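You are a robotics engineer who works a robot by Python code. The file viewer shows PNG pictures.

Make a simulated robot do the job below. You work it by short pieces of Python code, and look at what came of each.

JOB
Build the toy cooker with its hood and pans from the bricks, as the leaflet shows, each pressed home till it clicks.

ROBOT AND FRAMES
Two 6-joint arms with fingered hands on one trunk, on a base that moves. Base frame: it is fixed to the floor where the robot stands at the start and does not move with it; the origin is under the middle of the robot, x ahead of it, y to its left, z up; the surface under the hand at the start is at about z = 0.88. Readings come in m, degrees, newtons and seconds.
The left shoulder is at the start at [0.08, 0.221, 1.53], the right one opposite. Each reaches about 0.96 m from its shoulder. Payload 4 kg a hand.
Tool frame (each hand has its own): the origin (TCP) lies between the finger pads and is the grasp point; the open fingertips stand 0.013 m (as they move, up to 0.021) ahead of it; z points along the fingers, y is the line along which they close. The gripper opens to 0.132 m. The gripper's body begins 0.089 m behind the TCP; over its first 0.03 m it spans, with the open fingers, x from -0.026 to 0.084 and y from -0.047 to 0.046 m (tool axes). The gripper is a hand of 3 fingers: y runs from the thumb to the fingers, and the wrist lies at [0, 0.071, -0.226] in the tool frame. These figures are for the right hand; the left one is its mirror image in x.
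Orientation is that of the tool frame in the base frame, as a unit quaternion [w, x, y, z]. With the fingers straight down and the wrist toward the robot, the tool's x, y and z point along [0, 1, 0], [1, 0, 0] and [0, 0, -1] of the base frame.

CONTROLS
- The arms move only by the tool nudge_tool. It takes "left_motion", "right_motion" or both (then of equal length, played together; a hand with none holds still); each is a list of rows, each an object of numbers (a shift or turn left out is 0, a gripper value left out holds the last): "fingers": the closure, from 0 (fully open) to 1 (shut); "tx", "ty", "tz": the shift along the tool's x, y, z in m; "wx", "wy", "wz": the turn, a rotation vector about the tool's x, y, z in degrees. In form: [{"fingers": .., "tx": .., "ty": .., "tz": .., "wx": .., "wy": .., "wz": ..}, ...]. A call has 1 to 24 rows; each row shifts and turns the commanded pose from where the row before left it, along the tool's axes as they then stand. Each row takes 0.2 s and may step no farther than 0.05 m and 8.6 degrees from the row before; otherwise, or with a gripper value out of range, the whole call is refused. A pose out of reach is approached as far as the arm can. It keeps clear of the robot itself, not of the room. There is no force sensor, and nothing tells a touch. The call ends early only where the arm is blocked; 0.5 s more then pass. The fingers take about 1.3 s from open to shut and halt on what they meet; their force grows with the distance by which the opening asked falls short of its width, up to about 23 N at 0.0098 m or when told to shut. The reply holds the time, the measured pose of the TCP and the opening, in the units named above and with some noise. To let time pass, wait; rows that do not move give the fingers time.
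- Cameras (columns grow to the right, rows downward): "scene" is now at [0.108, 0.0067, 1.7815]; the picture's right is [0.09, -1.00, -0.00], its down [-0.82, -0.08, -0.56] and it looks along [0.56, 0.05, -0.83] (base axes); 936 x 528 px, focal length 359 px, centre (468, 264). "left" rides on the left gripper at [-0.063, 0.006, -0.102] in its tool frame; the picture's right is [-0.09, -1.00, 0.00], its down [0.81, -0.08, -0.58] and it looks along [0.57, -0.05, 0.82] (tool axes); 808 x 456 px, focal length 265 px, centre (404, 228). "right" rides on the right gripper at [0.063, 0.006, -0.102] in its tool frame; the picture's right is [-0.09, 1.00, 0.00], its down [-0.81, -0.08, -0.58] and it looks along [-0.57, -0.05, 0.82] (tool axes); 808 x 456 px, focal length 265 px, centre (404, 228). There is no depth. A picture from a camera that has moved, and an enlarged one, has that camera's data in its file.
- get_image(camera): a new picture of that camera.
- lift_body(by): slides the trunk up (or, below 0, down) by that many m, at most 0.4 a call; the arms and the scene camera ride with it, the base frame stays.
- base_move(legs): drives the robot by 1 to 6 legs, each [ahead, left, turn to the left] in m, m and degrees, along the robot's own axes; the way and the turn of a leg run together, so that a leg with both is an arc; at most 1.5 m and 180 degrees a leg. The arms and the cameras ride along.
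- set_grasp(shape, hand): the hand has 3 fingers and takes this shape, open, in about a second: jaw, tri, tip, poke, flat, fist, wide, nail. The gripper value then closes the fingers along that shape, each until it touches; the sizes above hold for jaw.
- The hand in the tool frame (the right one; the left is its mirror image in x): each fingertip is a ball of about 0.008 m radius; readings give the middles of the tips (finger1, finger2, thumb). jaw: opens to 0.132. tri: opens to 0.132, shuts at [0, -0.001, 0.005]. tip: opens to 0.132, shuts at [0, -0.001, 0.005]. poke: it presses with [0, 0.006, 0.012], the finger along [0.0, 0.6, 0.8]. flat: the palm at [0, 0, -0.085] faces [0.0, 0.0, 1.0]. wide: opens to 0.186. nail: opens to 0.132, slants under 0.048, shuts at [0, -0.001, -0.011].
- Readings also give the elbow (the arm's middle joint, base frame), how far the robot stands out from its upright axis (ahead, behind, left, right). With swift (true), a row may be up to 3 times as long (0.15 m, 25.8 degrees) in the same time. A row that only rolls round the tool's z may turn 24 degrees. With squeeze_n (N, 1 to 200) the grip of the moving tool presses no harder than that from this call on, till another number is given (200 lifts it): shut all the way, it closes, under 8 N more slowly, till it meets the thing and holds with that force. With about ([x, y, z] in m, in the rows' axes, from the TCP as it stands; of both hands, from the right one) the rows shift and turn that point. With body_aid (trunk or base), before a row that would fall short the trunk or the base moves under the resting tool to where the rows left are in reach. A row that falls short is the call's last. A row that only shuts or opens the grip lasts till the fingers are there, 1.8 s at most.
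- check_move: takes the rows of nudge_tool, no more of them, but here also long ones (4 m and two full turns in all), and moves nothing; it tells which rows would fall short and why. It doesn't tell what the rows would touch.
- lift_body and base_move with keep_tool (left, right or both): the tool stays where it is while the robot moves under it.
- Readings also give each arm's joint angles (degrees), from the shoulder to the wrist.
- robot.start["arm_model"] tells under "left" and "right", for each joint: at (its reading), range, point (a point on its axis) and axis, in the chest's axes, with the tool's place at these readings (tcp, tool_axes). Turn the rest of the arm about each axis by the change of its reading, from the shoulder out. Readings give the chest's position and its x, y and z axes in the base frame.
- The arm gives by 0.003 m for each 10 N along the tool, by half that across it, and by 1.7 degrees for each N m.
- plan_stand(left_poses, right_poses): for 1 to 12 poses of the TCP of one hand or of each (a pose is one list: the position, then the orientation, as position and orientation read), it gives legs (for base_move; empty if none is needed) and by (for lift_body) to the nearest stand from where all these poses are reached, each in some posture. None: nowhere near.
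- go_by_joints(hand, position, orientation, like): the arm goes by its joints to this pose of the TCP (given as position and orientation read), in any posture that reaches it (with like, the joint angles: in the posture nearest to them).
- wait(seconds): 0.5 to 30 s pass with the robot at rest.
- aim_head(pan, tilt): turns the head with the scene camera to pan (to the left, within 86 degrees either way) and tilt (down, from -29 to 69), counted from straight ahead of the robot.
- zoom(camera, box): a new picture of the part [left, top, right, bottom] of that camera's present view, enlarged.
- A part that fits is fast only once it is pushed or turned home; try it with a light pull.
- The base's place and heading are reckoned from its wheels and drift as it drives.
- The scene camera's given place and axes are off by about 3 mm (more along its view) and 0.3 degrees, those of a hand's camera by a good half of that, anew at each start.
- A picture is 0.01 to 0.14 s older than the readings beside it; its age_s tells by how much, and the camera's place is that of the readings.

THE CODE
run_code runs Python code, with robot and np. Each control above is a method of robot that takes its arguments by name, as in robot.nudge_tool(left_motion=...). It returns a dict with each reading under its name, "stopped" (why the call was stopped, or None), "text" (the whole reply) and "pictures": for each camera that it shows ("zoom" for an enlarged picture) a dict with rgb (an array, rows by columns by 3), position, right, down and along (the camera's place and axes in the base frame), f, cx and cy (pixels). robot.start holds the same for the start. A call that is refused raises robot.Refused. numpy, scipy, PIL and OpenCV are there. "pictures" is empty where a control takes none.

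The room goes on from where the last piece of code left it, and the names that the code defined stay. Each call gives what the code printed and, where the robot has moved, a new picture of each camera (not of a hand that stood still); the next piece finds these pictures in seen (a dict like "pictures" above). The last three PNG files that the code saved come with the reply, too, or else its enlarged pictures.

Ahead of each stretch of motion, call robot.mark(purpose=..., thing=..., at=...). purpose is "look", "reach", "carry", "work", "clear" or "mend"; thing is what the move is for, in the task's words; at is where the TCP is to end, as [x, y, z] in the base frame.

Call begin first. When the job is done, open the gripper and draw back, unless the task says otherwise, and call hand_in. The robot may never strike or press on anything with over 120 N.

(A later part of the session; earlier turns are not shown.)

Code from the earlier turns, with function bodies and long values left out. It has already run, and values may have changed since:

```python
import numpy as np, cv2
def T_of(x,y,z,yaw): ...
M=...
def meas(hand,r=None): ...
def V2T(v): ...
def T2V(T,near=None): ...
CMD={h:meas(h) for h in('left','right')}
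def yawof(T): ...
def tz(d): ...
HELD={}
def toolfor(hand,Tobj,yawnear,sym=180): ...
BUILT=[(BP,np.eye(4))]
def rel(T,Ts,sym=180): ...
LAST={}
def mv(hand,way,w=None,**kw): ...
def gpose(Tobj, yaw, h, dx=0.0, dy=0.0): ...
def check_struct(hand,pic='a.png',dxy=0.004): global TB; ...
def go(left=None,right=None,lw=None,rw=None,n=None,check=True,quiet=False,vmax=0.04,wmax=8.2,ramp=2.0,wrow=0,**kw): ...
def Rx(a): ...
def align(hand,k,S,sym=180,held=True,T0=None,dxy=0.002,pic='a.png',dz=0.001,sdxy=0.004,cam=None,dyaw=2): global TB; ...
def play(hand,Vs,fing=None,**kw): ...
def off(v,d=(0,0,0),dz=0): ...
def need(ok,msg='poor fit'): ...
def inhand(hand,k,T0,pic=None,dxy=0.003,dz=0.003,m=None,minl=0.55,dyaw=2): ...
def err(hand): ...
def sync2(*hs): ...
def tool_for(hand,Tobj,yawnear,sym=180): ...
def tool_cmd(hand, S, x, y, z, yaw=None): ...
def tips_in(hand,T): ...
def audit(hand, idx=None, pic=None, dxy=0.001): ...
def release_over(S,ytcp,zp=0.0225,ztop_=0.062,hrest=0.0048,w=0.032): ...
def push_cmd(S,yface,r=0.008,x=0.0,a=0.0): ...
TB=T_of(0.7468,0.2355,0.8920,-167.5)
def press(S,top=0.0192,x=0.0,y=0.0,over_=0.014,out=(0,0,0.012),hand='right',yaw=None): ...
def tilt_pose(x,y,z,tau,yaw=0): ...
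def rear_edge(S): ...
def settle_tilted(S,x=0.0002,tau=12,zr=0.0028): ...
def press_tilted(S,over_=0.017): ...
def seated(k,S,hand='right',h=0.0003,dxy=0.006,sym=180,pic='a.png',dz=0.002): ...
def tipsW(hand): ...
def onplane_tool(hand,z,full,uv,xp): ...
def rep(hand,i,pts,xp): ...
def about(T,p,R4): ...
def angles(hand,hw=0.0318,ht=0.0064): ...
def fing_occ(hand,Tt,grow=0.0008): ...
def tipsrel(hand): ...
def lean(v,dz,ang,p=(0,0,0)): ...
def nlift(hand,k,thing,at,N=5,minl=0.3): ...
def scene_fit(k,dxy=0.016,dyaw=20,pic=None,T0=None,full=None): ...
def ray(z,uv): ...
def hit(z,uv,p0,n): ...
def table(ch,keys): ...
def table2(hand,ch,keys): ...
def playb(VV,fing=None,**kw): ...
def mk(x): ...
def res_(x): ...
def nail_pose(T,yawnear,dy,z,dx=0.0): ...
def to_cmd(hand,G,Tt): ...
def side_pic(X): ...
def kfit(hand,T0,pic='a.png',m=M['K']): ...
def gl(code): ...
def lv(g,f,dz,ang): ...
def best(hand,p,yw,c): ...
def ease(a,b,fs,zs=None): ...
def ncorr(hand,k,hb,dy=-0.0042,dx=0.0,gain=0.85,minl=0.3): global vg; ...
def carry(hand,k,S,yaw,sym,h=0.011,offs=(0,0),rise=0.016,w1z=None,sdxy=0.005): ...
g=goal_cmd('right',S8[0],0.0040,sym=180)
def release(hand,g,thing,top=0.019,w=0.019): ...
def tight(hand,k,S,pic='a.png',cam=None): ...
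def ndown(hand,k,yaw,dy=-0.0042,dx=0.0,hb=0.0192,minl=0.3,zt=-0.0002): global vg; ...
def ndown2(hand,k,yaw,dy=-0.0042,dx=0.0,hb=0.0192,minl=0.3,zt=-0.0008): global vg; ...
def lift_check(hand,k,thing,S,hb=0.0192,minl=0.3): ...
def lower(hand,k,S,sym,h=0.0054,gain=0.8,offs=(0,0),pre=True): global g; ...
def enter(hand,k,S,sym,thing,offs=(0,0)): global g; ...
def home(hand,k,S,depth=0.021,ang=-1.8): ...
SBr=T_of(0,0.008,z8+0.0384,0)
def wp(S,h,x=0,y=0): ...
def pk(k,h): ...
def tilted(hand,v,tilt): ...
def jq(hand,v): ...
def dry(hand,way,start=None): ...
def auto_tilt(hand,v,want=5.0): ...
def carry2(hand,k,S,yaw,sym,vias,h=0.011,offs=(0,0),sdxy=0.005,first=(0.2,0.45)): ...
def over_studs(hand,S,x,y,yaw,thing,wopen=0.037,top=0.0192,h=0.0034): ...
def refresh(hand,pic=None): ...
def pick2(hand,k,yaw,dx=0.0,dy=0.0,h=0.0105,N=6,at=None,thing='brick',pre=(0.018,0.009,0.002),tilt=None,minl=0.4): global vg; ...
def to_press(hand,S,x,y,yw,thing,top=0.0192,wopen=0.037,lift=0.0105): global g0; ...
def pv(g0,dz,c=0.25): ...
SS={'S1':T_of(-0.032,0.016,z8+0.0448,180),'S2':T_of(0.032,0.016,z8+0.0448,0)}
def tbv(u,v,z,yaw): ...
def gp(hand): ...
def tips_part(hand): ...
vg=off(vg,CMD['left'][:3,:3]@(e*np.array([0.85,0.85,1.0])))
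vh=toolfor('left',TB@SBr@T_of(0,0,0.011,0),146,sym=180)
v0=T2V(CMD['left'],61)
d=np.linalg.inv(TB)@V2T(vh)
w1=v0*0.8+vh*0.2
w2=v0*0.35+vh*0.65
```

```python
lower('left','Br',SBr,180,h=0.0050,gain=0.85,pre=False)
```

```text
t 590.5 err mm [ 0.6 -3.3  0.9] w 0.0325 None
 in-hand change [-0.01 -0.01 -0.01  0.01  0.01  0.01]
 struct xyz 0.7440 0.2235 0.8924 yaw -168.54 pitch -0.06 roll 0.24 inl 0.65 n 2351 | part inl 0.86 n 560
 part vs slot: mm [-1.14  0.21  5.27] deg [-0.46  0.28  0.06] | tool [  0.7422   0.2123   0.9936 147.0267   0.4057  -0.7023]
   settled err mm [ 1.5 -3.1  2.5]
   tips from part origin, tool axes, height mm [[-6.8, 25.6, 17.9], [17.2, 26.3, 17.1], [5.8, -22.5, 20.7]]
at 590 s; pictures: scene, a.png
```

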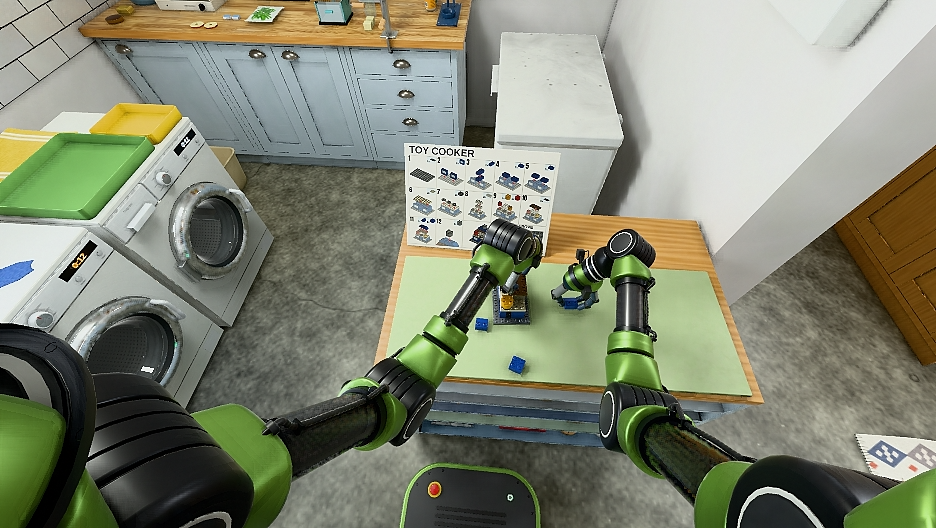

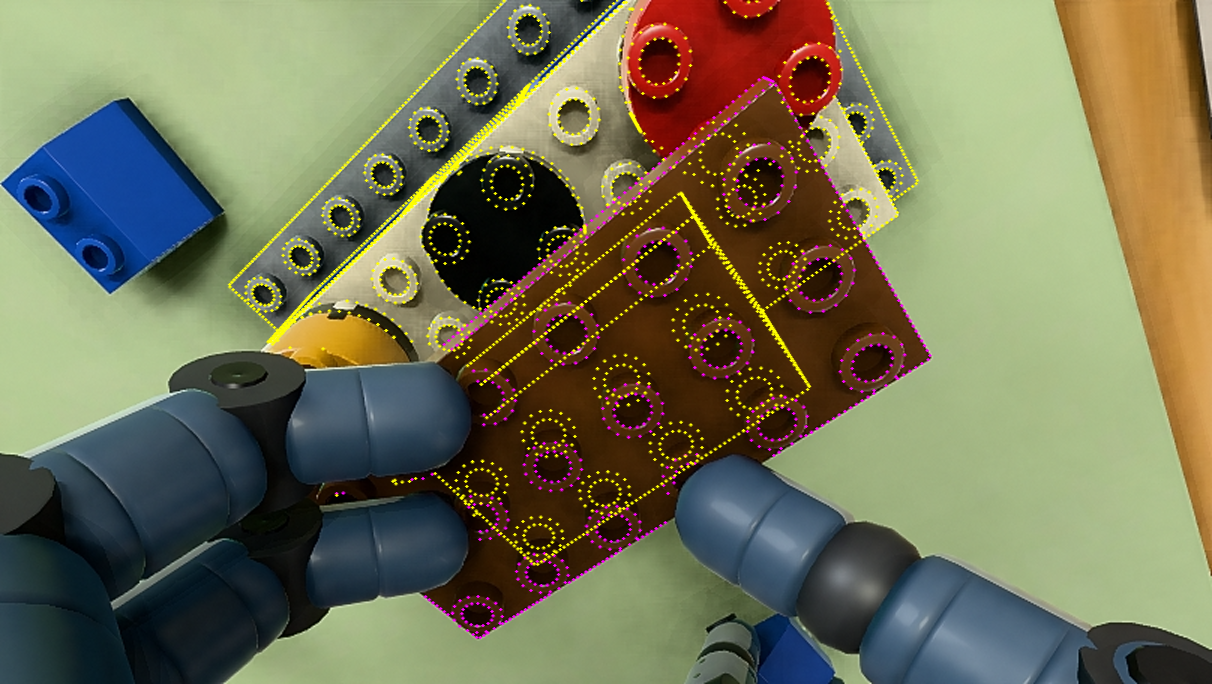

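```python
lower('left','Br',SBr,180,h=0.0047,gain=1.0,pre=False)
```

```text
t 591.0 err mm [ 0.2 -2.   1.8] w 0.0325 None
 in-hand change [ 0.01 -0.02 -0.03 -0.02  0.02 -0.02]
 struct xyz 0.7443 0.2240 0.8931 yaw -168.54 pitch -0.09 roll 0.19 inl 0.63 n 2323 | part inl 0.87 n 559
 part vs slot: mm [-0.11 -1.04  4.51] deg [ 0.04 -0.31  0.04] | tool [  0.7413   0.2138   0.9936 147.0323  -0.1351  -0.2156]
   settled err mm [ 1.8 -1.6  3.1]
   tips from part origin, tool axes, height mm [[-6.8, 25.7, 18.0], [17.2, 26.4, 17.2], [5.8, -22.4, 20.8]]
at 591 s; pictures: scene, a.png
```

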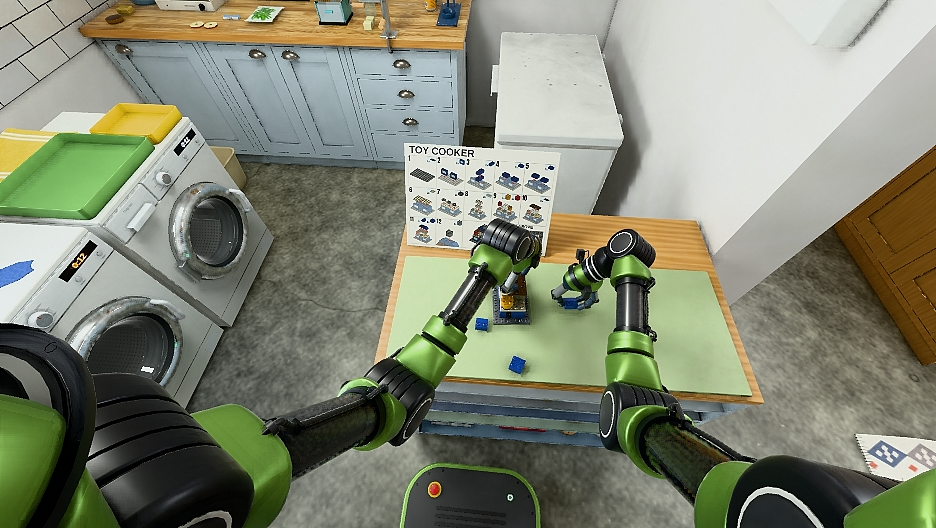

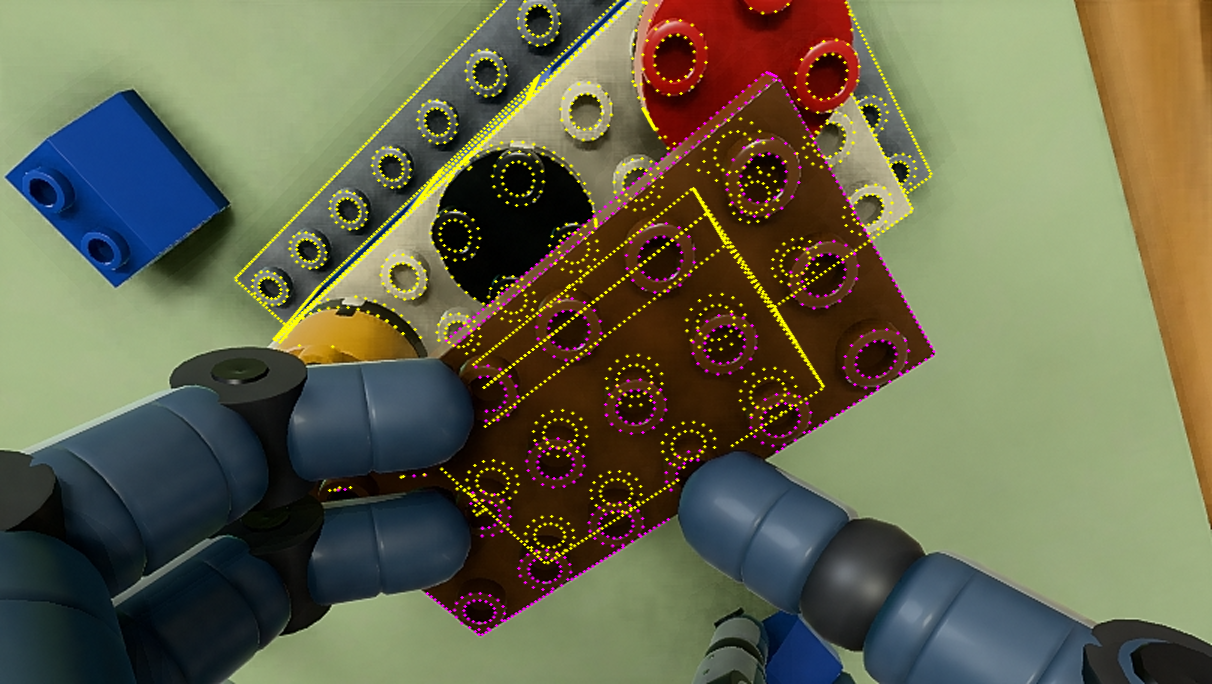

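```python
enter('left','Br',SBr,180,'brown 3x6 plate')
```

```text
t 591.8 err mm [-0.6 -2.3  4.4] w 0.0327 None
 in-hand change [-0.21  0.07  0.16 -0.47  0.22  0.03]
 struct xyz 0.7430 0.2234 0.8917 yaw -168.45 pitch -0.15 roll 0.23 inl 0.64 n 2400 | part inl 0.87 n 563
 part vs slot: mm [ 0.81 -0.18  3.79] deg [ 0.48 -0.07  0.06] | tool [  0.7395   0.2122   0.9912 147.117   -0.0549  -0.6086]
   settled err mm [-0.1 -2.2  4.3]
   tips from part origin, tool axes, height mm [[-6.9, 25.5, 17.8], [17.4, 26.3, 18.0], [5.7, -22.6, 20.6]]
at 592 s; pictures: scene, a.png
```

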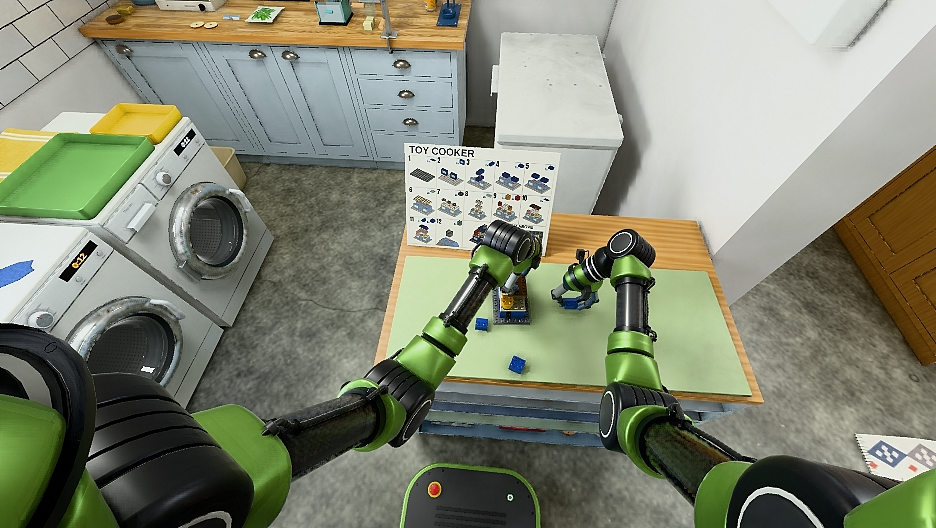

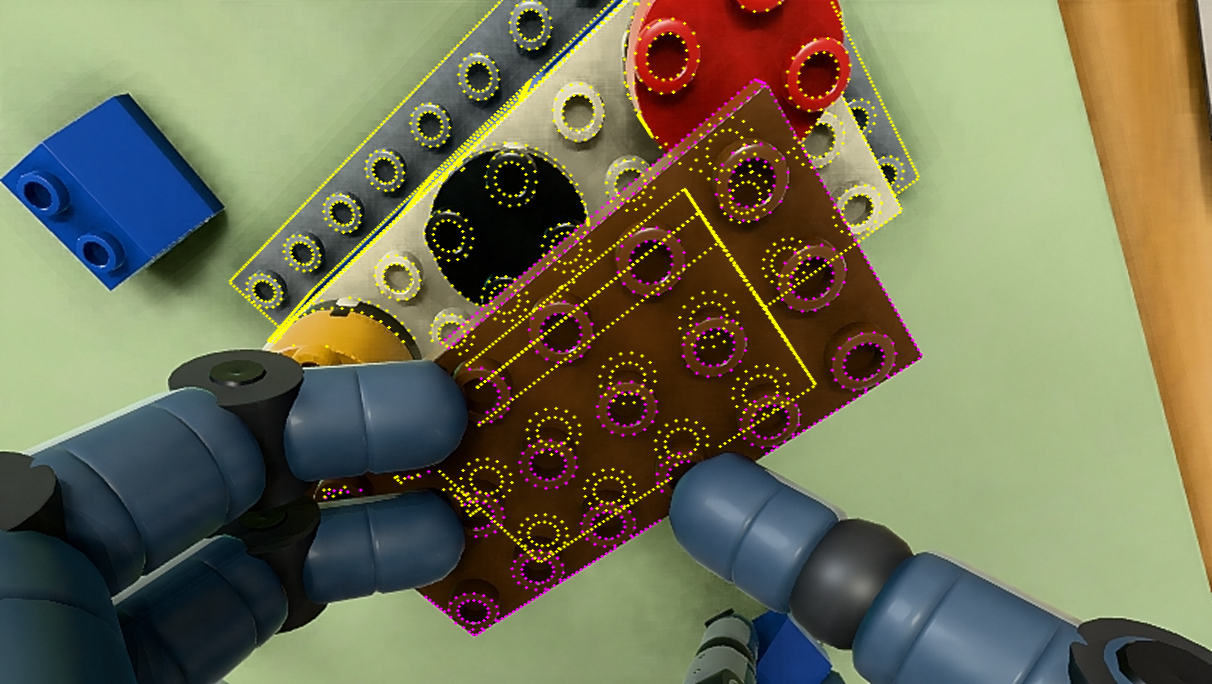

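```python
g=off(g,TB[:3,:3]@np.array([-0.0010,0.0001,0]))
play('left',[off(g,dz=-0.0012),off(g,dz=-0.002),off(g,dz=-0.0035)])
align('left','Br',SBr,sym=180,dxy=0.001,sdxy=0.002,dz=0.001);err('left')
```

```text
t 592.6 err mm [ 0.  -2.   3.9] w 0.0333 None
 in-hand change [ 0.03  0.05 -0.17 -0.33  0.14 -0.19]
 struct xyz 0.7444 0.2233 0.8923 yaw -168.62 pitch -0.14 roll 0.23 inl 0.65 n 2355 | part inl 0.89 n 565
 part vs slot: mm [-0.03  0.28  3.18] deg [ 0.83 -0.18  0.  ] | tool [  0.7418   0.2118   0.9915 147.0851  -0.0764  -0.6327]
   settled err mm [ 1.2 -2.7  5. ]
at 593 s; pictures: scene, a.png
```

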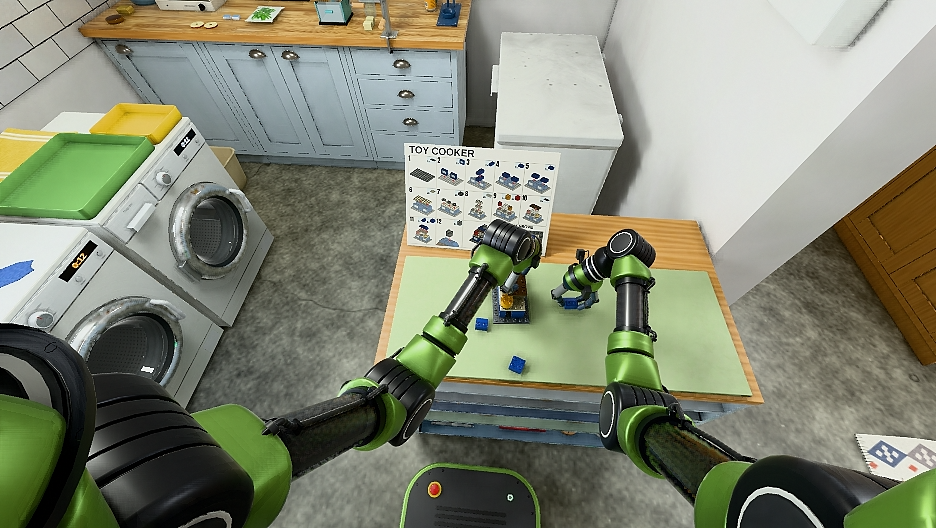

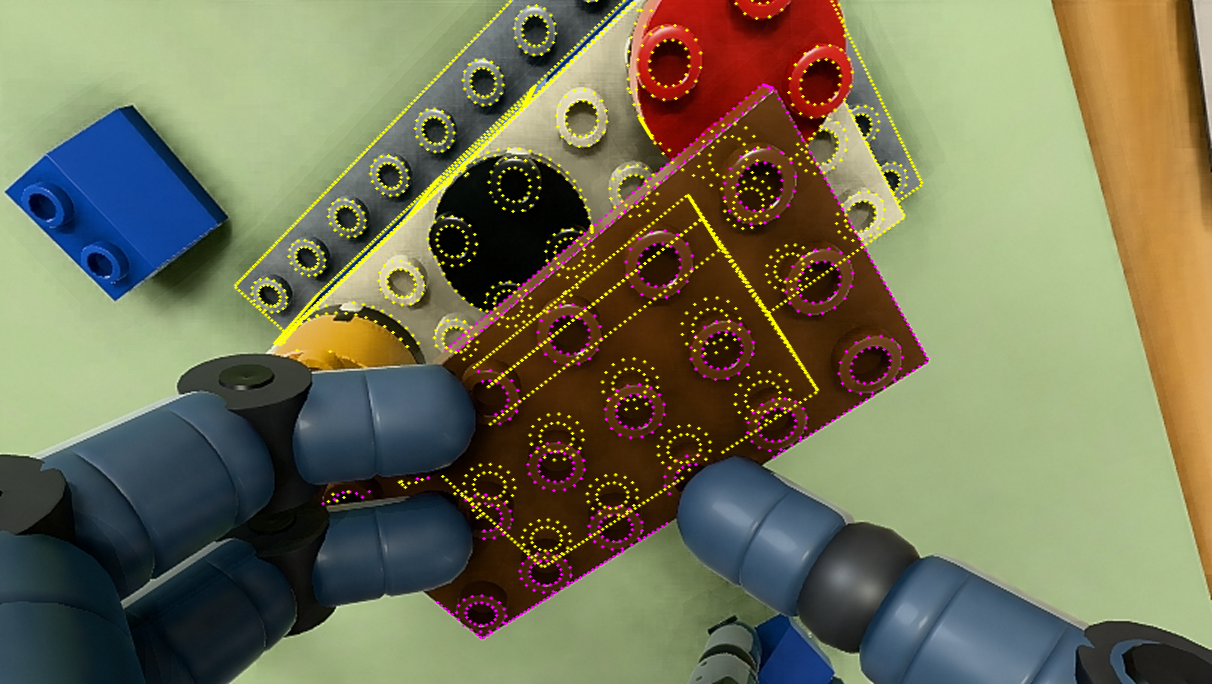

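```python
play('left',[lv(g,0.4,-0.006,-1.0),lv(g,0.8,-0.011,-2.0),lv(g,0.8,-0.011,-2.0)])
align('left','Br',SBr,sym=180,dxy=0.001,sdxy=0.003,dz=0.002);err('left');print((tips_part('left')*1000).round(1))
```

```text
t 593.5 err mm [ 1.4 -3.  10.5] w 0.0346 None
 in-hand change [-0.52  0.51  0.95 -0.59 -1.34  0.02]
 struct xyz 0.7443 0.2242 0.8929 yaw -168.60 pitch -0.20 roll 0.29 inl 0.65 n 2371 | part inl 0.87 n 560
 part vs slot: mm [-0.05  0.3   2.79] deg [ 0.28 -0.1   0.03] | tool [  0.7426   0.2123   0.9908 147.0871   0.7316   0.8785]
   settled err mm [ 2.  -2.2 11.8]
[[-13.8  21.4  18.1]
 [-32.1   5.5  17.8]
 [ 13.5 -20.7  19.6]]
at 593 s; pictures: scene, a.png
```

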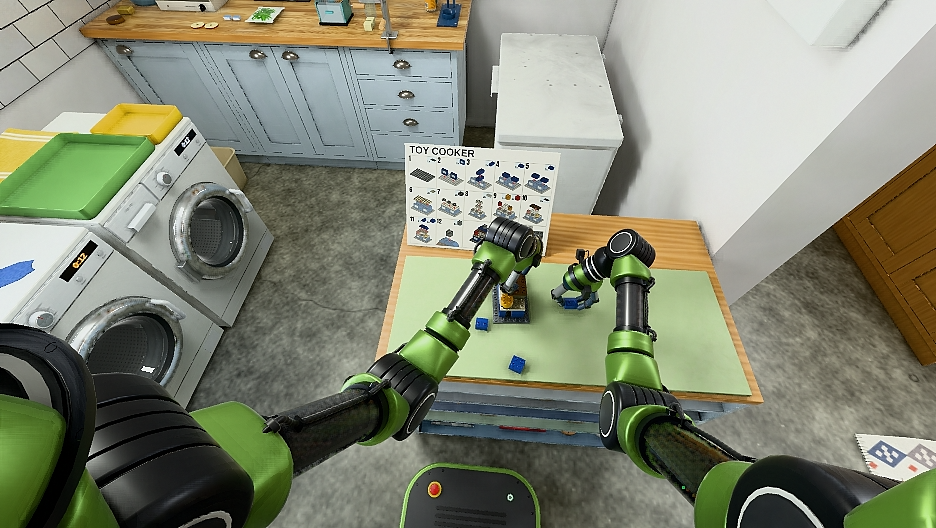

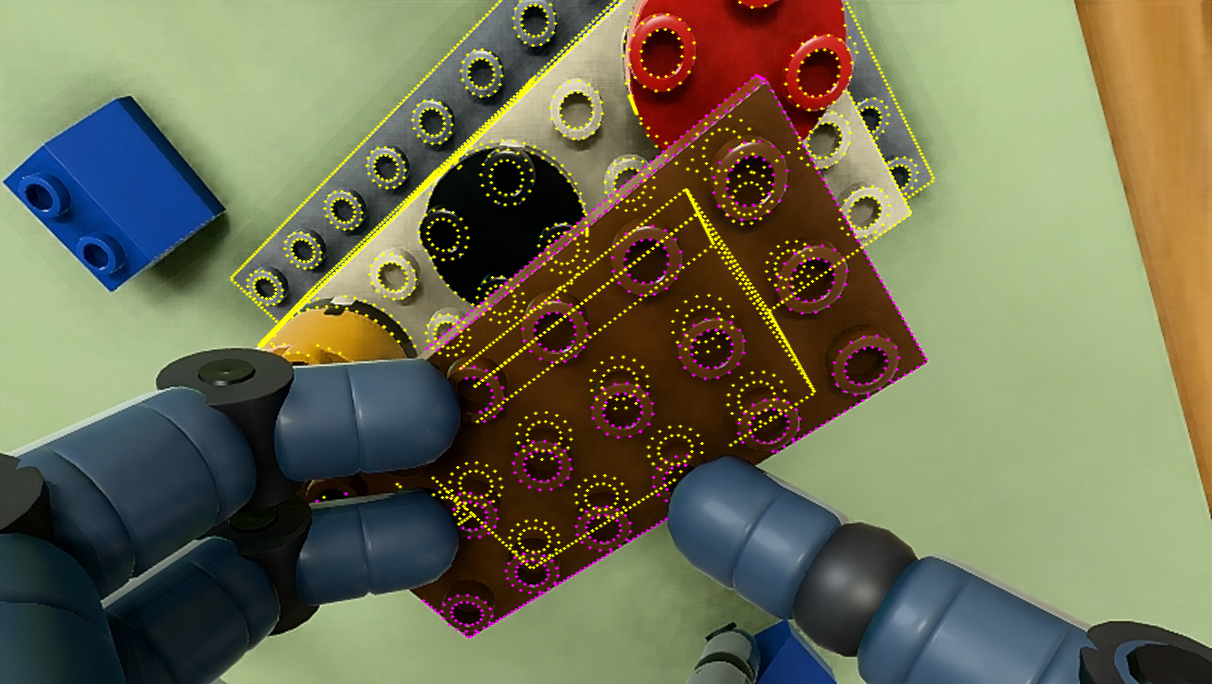

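```python
play('left',[lv(g,0.9,-0.016,-2.3),lv(g,1,-0.021,-2.6),lv(g,1,-0.021,-2.6)])
check_struct('left',pic=None,dxy=0.004)
T=inhand('left','Br',TB@tz(0.001)@SBr@T_of(0,0,0,180),pic='a.png',dxy=0.001,dz=0.002,minl=0.3);print(rel(T,TB@SBr@T_of(0,0,0,180)).round(2));print((tips_part('left')*1000).round(1))
```

```text
t 594.4 err mm [ 2.8 -4.5 16.6] w 0.0361 None
 struct xyz 0.7447 0.2239 0.8923 yaw -168.61 pitch -0.37 roll 0.20 inl 0.48 n 2025
 world xyz 0.7468 0.2162 0.9809 yaw 11.42 pitch 0.42 roll -0.62 | tool xyz -0.0055 0.0003 0.0054 yaw -134.35 pitch 0.36 roll 178.12 inl 0.86 [[-11.9, 26.5, -10.9], [11.4, 26.9, -10.8], [-0.3, -22.7, -14.5]]
[ 0.   -0.32 -0.27 -0.42  0.05  0.03]
[[-14.2  22.3  17.2]
 [-30.7   6.   16.6]
 [ 12.9 -20.4  19.2]]
at 594 s; pictures: scene, left, a.png
```

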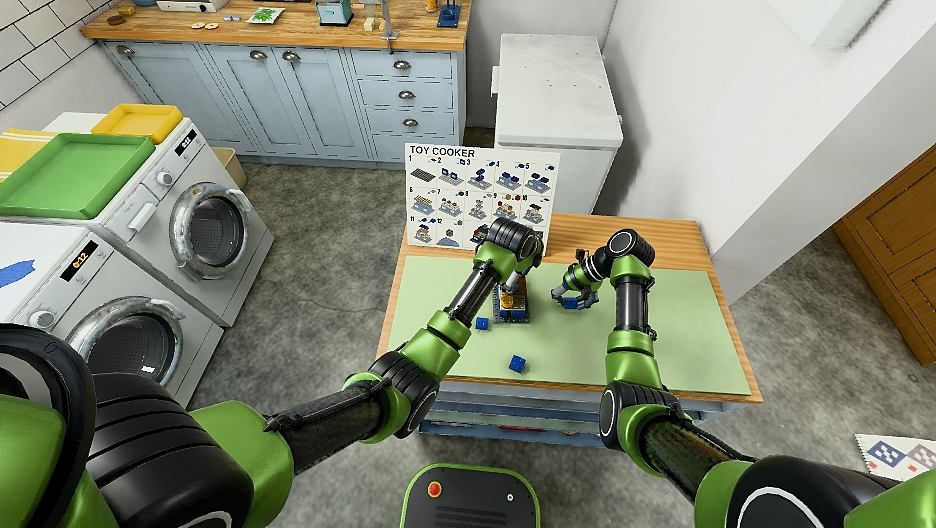

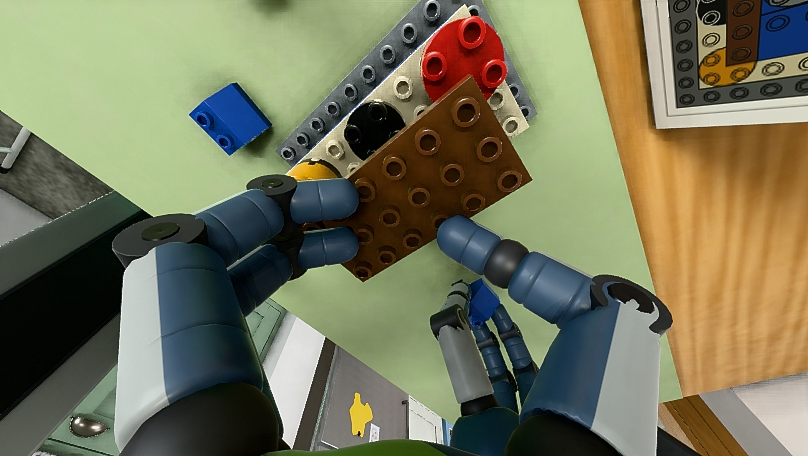

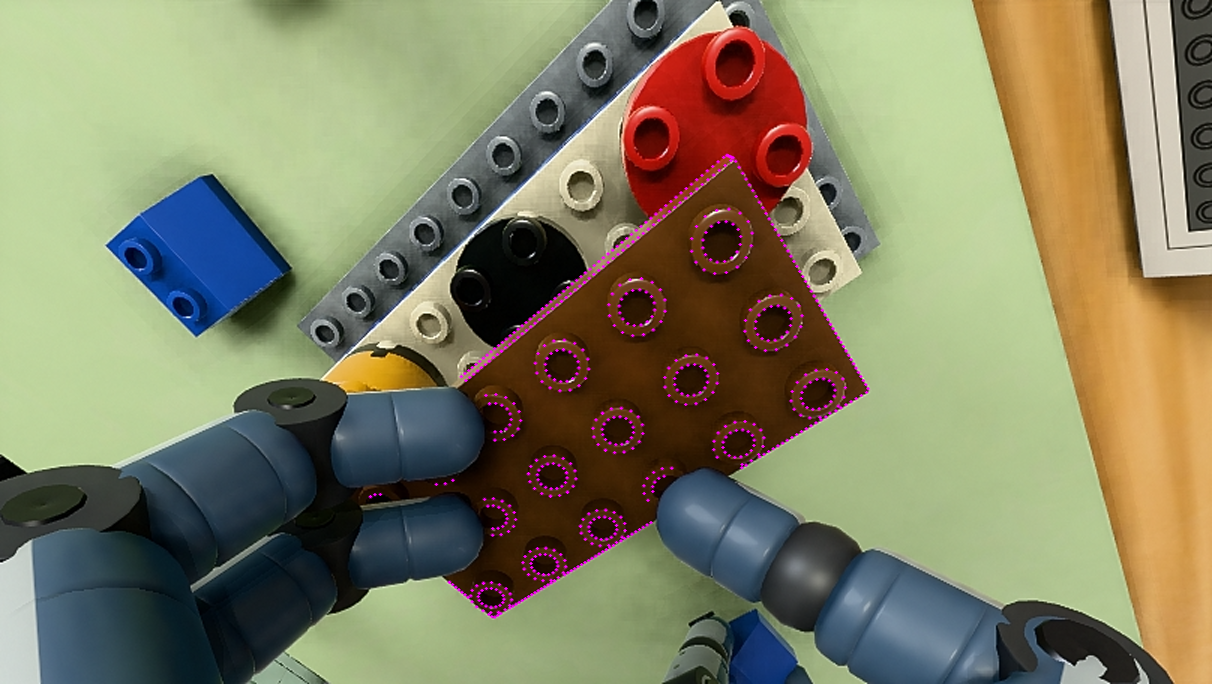

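```python
release('left',g,'brown 3x6 plate',w=0.042)
BUILT.append((M['Br'],SBr))
B_=BUILT.pop();full,oc=check_struct('left',pic=None);BUILT.append(B_)
tight('left','Br',SBr);check_struct('left',pic='b.png')
```

```text
t 596.0 err mm [ 0.8 -1.1  2.5] w 0.0421 None
 struct xyz 0.7451 0.2237 0.8927 yaw -168.61 pitch -0.19 roll 0.27 inl 0.47 n 2238
Br [-0.04  0.27 -0.2   0.53 -0.05  0.02] inl 0.89 n 676
 struct xyz 0.7451 0.2238 0.8927 yaw -168.63 pitch -0.25 roll 0.19 inl 0.71 n 2087
at 596 s; pictures: scene, left, a.png, b.png
```

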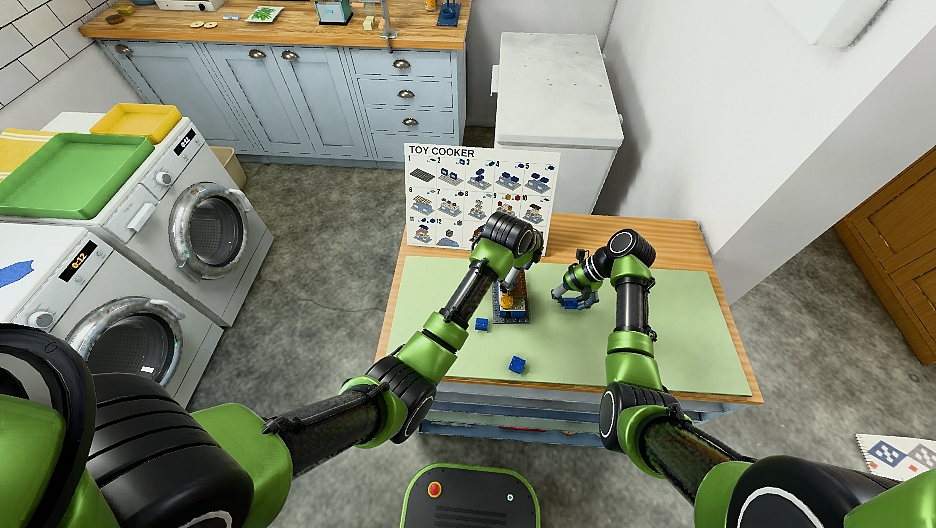

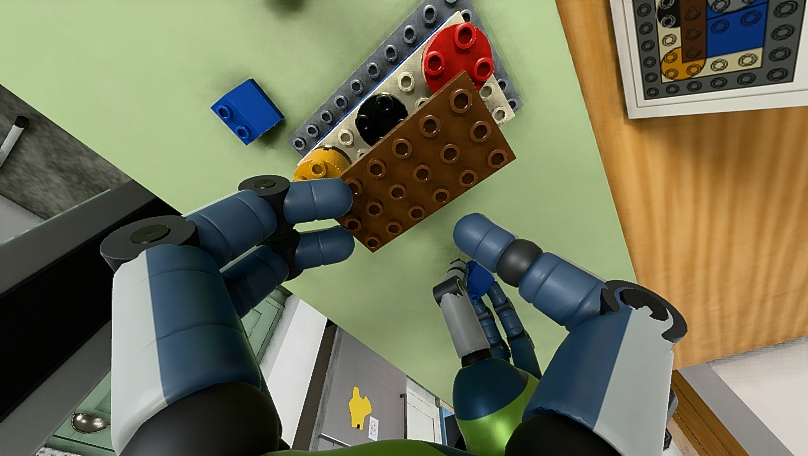

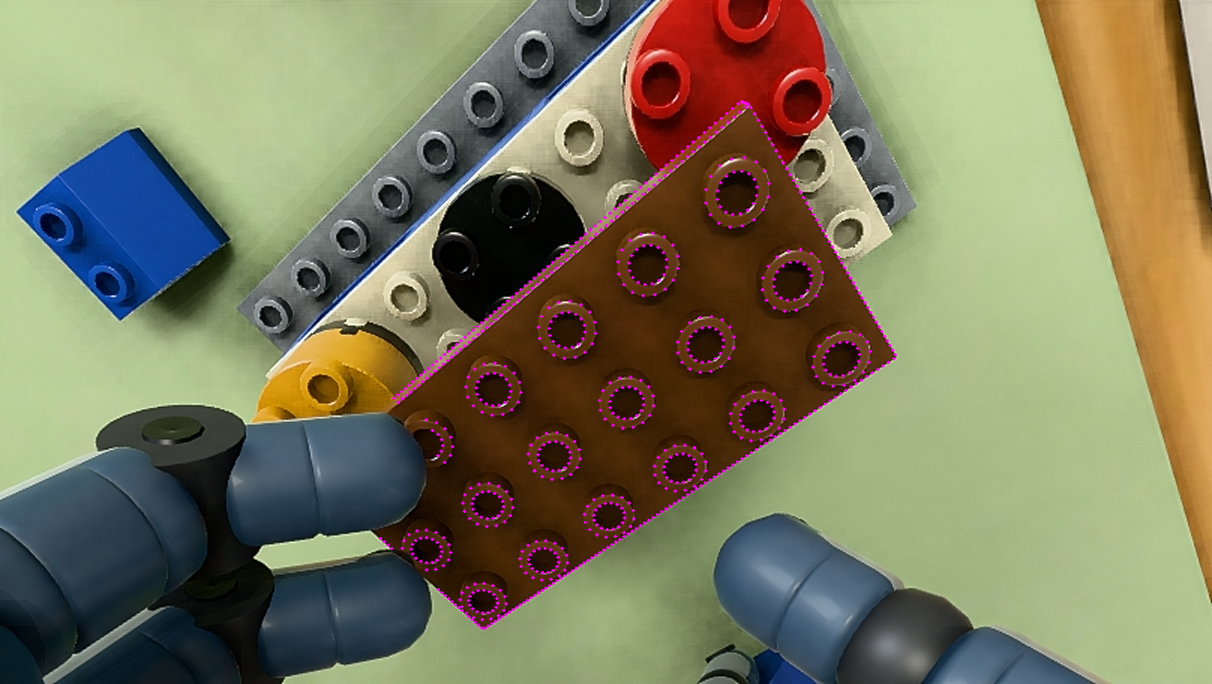

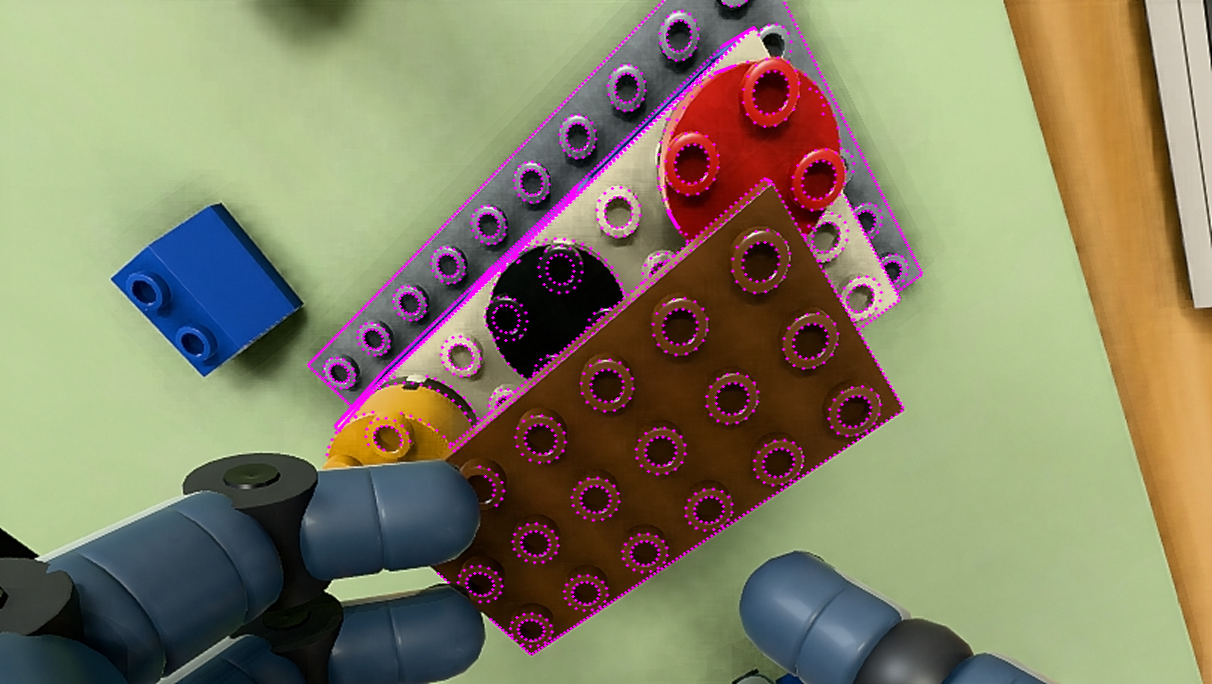

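```python
T=scene_fit('B22',dxy=0.006,dyaw=8,pic='b.png')
vb=gpose(T,yawof(T)+90,0.0105+0.027);vb[1]+=0.002
v0=T2V(CMD['left'],147)
l1=v0*0.7+vb*0.3;l1[2]=1.02
l2=v0*0.25+vb*0.75;l2[2]=0.995
Lw=[l1,l2,vb];dry('left',Lw)
T=inhand('right','S1',meas('right')@HELD['right'],pic=None,dxy=0.003,dz=0.002,minl=0.3)
vh=toolfor('right',TB@SS['S1']@T_of(0,0,0.011,0),-78,sym=360);r0=T2V(CMD['right'],-78)
r1=r0*0.85+vh*0.15;r1[2]=0.985
r2=r0*0.55+vh*0.45;r2[2]=vh[2]+0.012
r3=r0*0.15+vh*0.85;r3[2]=vh[2]+0.01
Rw=[r1,r2,r3,vh];dry('right',Rw)
```

```text
B22 xyz 0.5569 0.1782 0.8917 yaw -13.52 pitch 0.00 roll 0.00 inl 0.89
10 rows
0 [0.73, 0.213, 1.013, 143.047, 0.0, 0.0] ([-28, 21, 85, 10, -68, 164], 7.6)
2 [0.689, 0.205, 1.02, 127.294, 0.0, 0.0] ([-29, 17, 92, 20, -75, 151], 21.5)
4 [0.648, 0.197, 1.014, 111.54, 0.0, 0.0] ([-30, 14, 96, 28, -81, 138], 34.3)
6 [0.607, 0.19, 0.997, 95.787, 0.0, 0.0] ([-31, 10, 98, 34, -86, 125], 29.0)
8 [0.566, 0.182, 0.951, 80.115, 0.0, 0.0] ([-34, 7, 94, 38, -88, 111], 27.0)
9 [0.557, 0.18, 0.934, 76.476, 0.0, 0.0] ([-34, 6, 93, 39, -88, 107], 27.2)
 world xyz 0.7415 0.0668 0.9154 yaw 12.30 pitch 1.10 roll 0.72 | tool xyz 0.0026 -0.0007 0.0149 yaw -0.51 pitch -1.11 roll -179.66 inl 0.71 [[11.7, 21.7, 5.0], [-11.9, 21.0, 4.8], [-0.1, -23.8, 4.6]]
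7 rows
0 [0.741, 0.07, 0.947, -78.033, -0.01, -0.027] ([7, 20, 77, 40, -103, 84], 12.0)
2 [0.749, 0.104, 1.007, -78.291, -0.089, -0.243] ([3, 22, 83, 42, -107, 93], 8.0)
4 [0.765, 0.165, 1.025, -78.76, -0.234, -0.637] ([-3, 25, 81, 41, -103, 99], 11.9)
6 [0.777, 0.214, 1.014, -79.13, -0.347, -0.947] ([-8, 29, 74, 40, -97, 100], 18.2)
at 596 s; pictures: b.png
```

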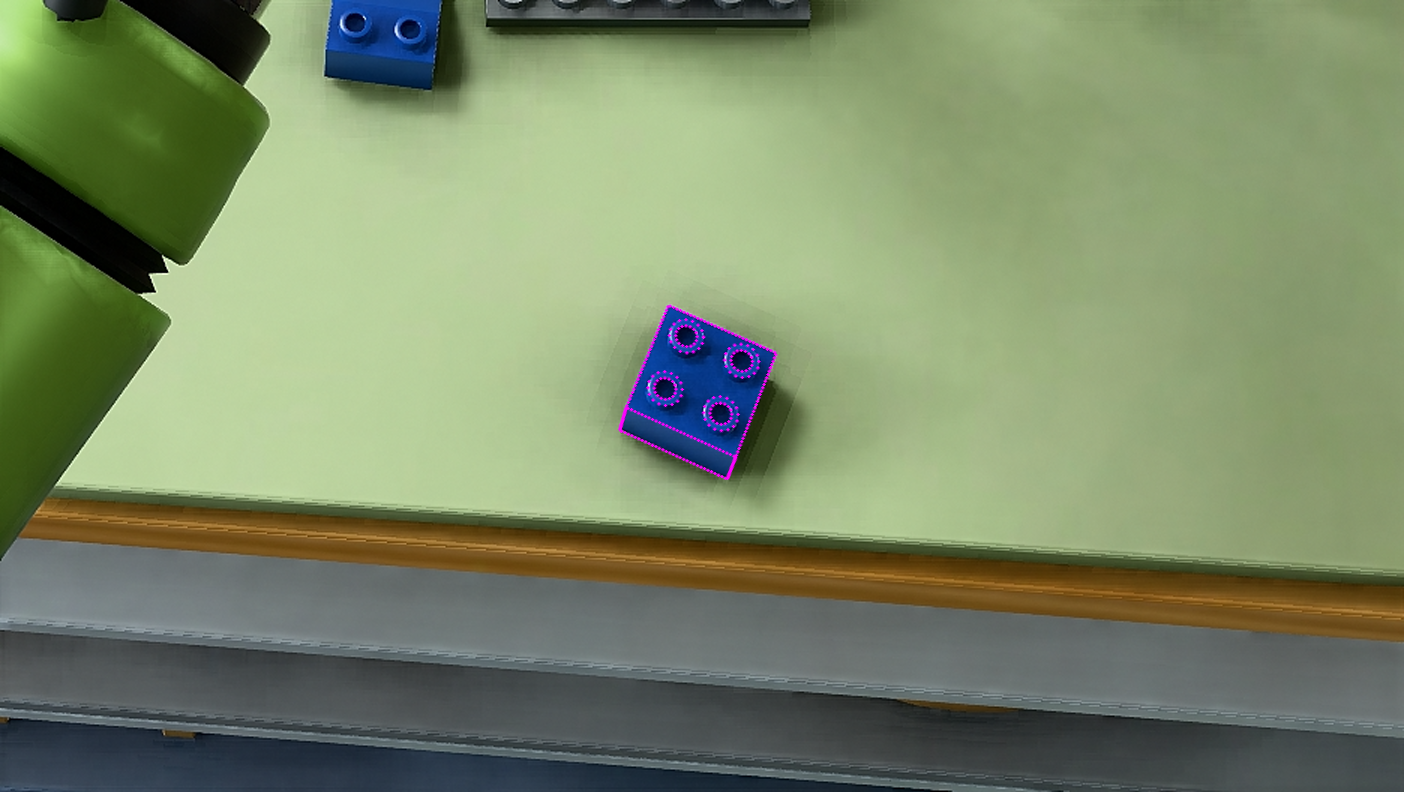

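```python
robot.mark(purpose='carry',thing='blue slope brick',at=[float(x) for x in wp(SS['S1'],0.015)])
go(left=Lw,right=Rw,n=11)
align('right','S1',SS['S1'],sym=360,dxy=0.002,sdxy=0.006);err('right');tipsrel('right')
```

```text
t 599.0 left 11 rows; meas [ 0.557   0.1781  0.9349 76.5602  0.0602 -0.4687] err mm [ 0.1 -2.1  0.7] w 0.0418 chest z 1.5123
 t 599.0 right 11 rows; meas [  0.7785   0.2155   1.0134 -79.2171  -0.3808  -0.8413] err mm [ 1.1  1.8 -0.3] w 0.0283 chest z 1.5123
 in-hand change [ 0.2   0.1   0.44  0.41  0.4  -0.16]
 struct xyz 0.7437 0.2250 0.8922 yaw -168.49 pitch -0.25 roll 0.07 inl 0.76 n 2474 | part inl 0.73 n 153
 part vs slot: mm [ 3.16  0.05 12.26] deg [ 0.5   0.63 -0.46] | tool [  0.779    0.2154   1.014  -79.2935  -0.1893  -0.6845]
   settled err mm [1.6 1.6 0.3]
   tips from part origin, tool axes, height mm [[8.9, 22.5, 9.5], [-14.7, 21.8, 9.7], [-2.9, -23.0, 9.9]]
at 599 s; pictures: scene, right, left, a.png
```

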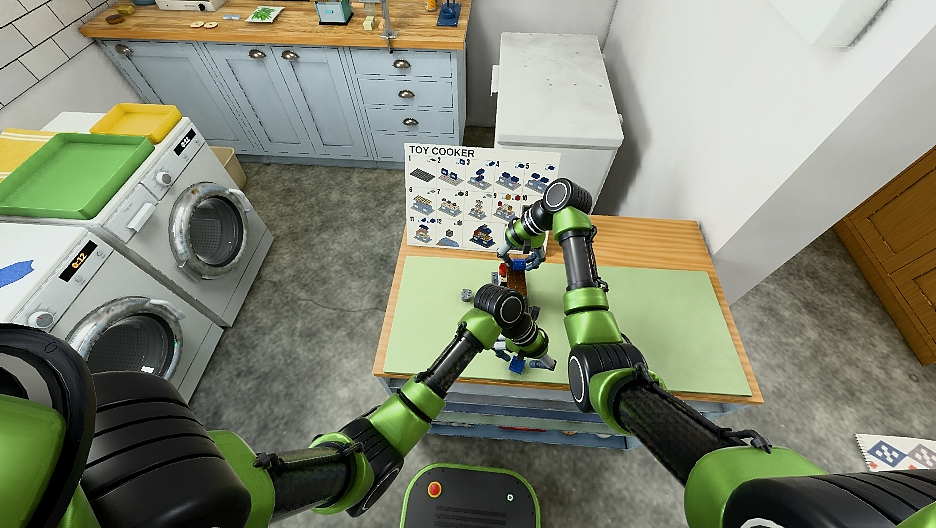

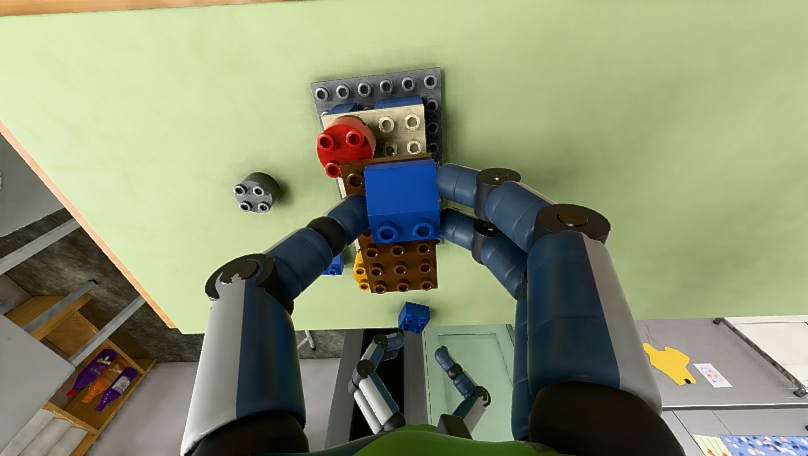

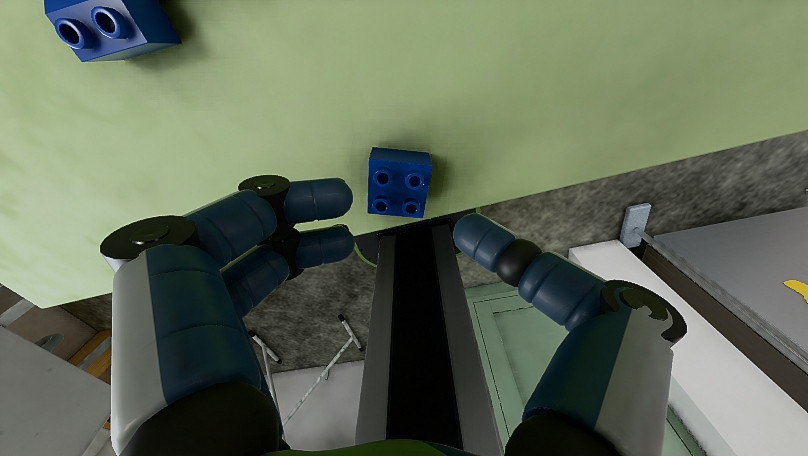

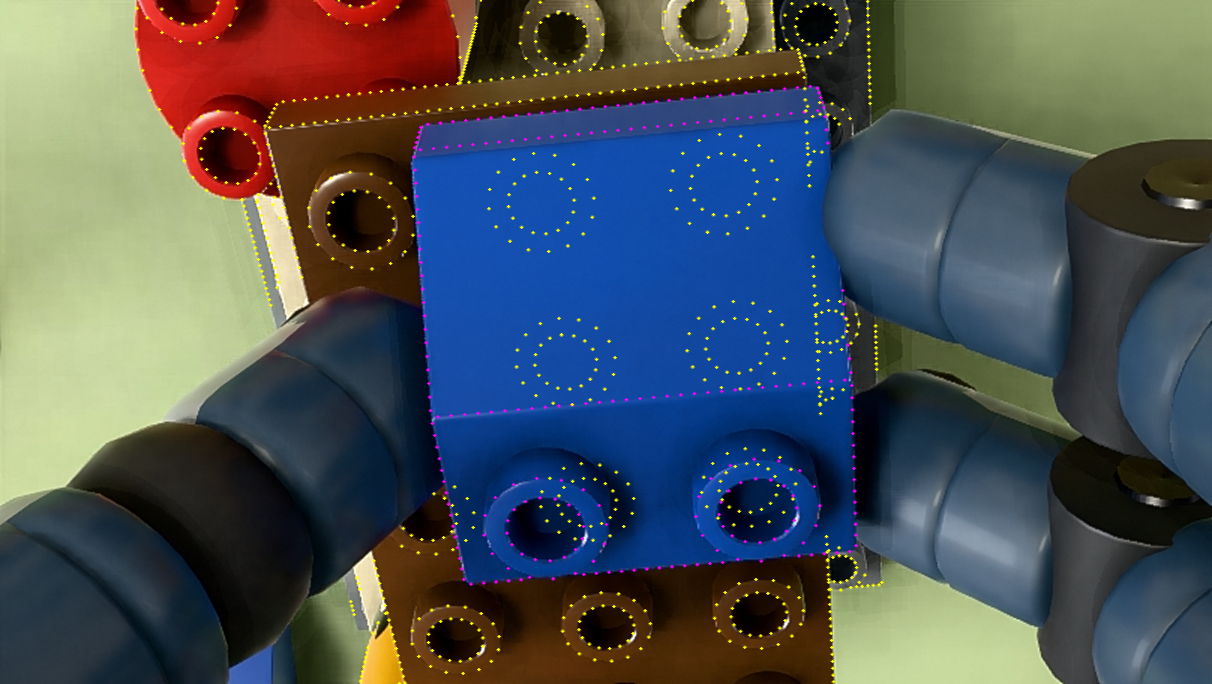

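```python
lower('right','S1',SS['S1'],360,h=0.006,gain=0.8)
```

```text
t 599.8 err mm [ 1.5 -0.6  0.2] w 0.0283 None
 in-hand change [-0.03  0.04 -0.02  0.12  0.05 -0.07]
 struct xyz 0.7447 0.2244 0.8913 yaw -168.39 pitch -0.18 roll 0.05 inl 0.76 n 2477 | part inl 0.75 n 153
 part vs slot: mm [ 0.33 -1.07  5.6 ] deg [ 0.15 -0.3  -0.04] | tool [  0.7771   0.2131   1.0064 -78.7051  -0.4052  -1.8059]
   settled err mm [ 2.4 -0.1 -1. ]
   tips from part origin, tool axes, height mm [[8.9, 22.5, 9.5], [-14.7, 21.8, 9.7], [-2.9, -23.0, 9.9]]
at 600 s; pictures: scene, right, a.png
```

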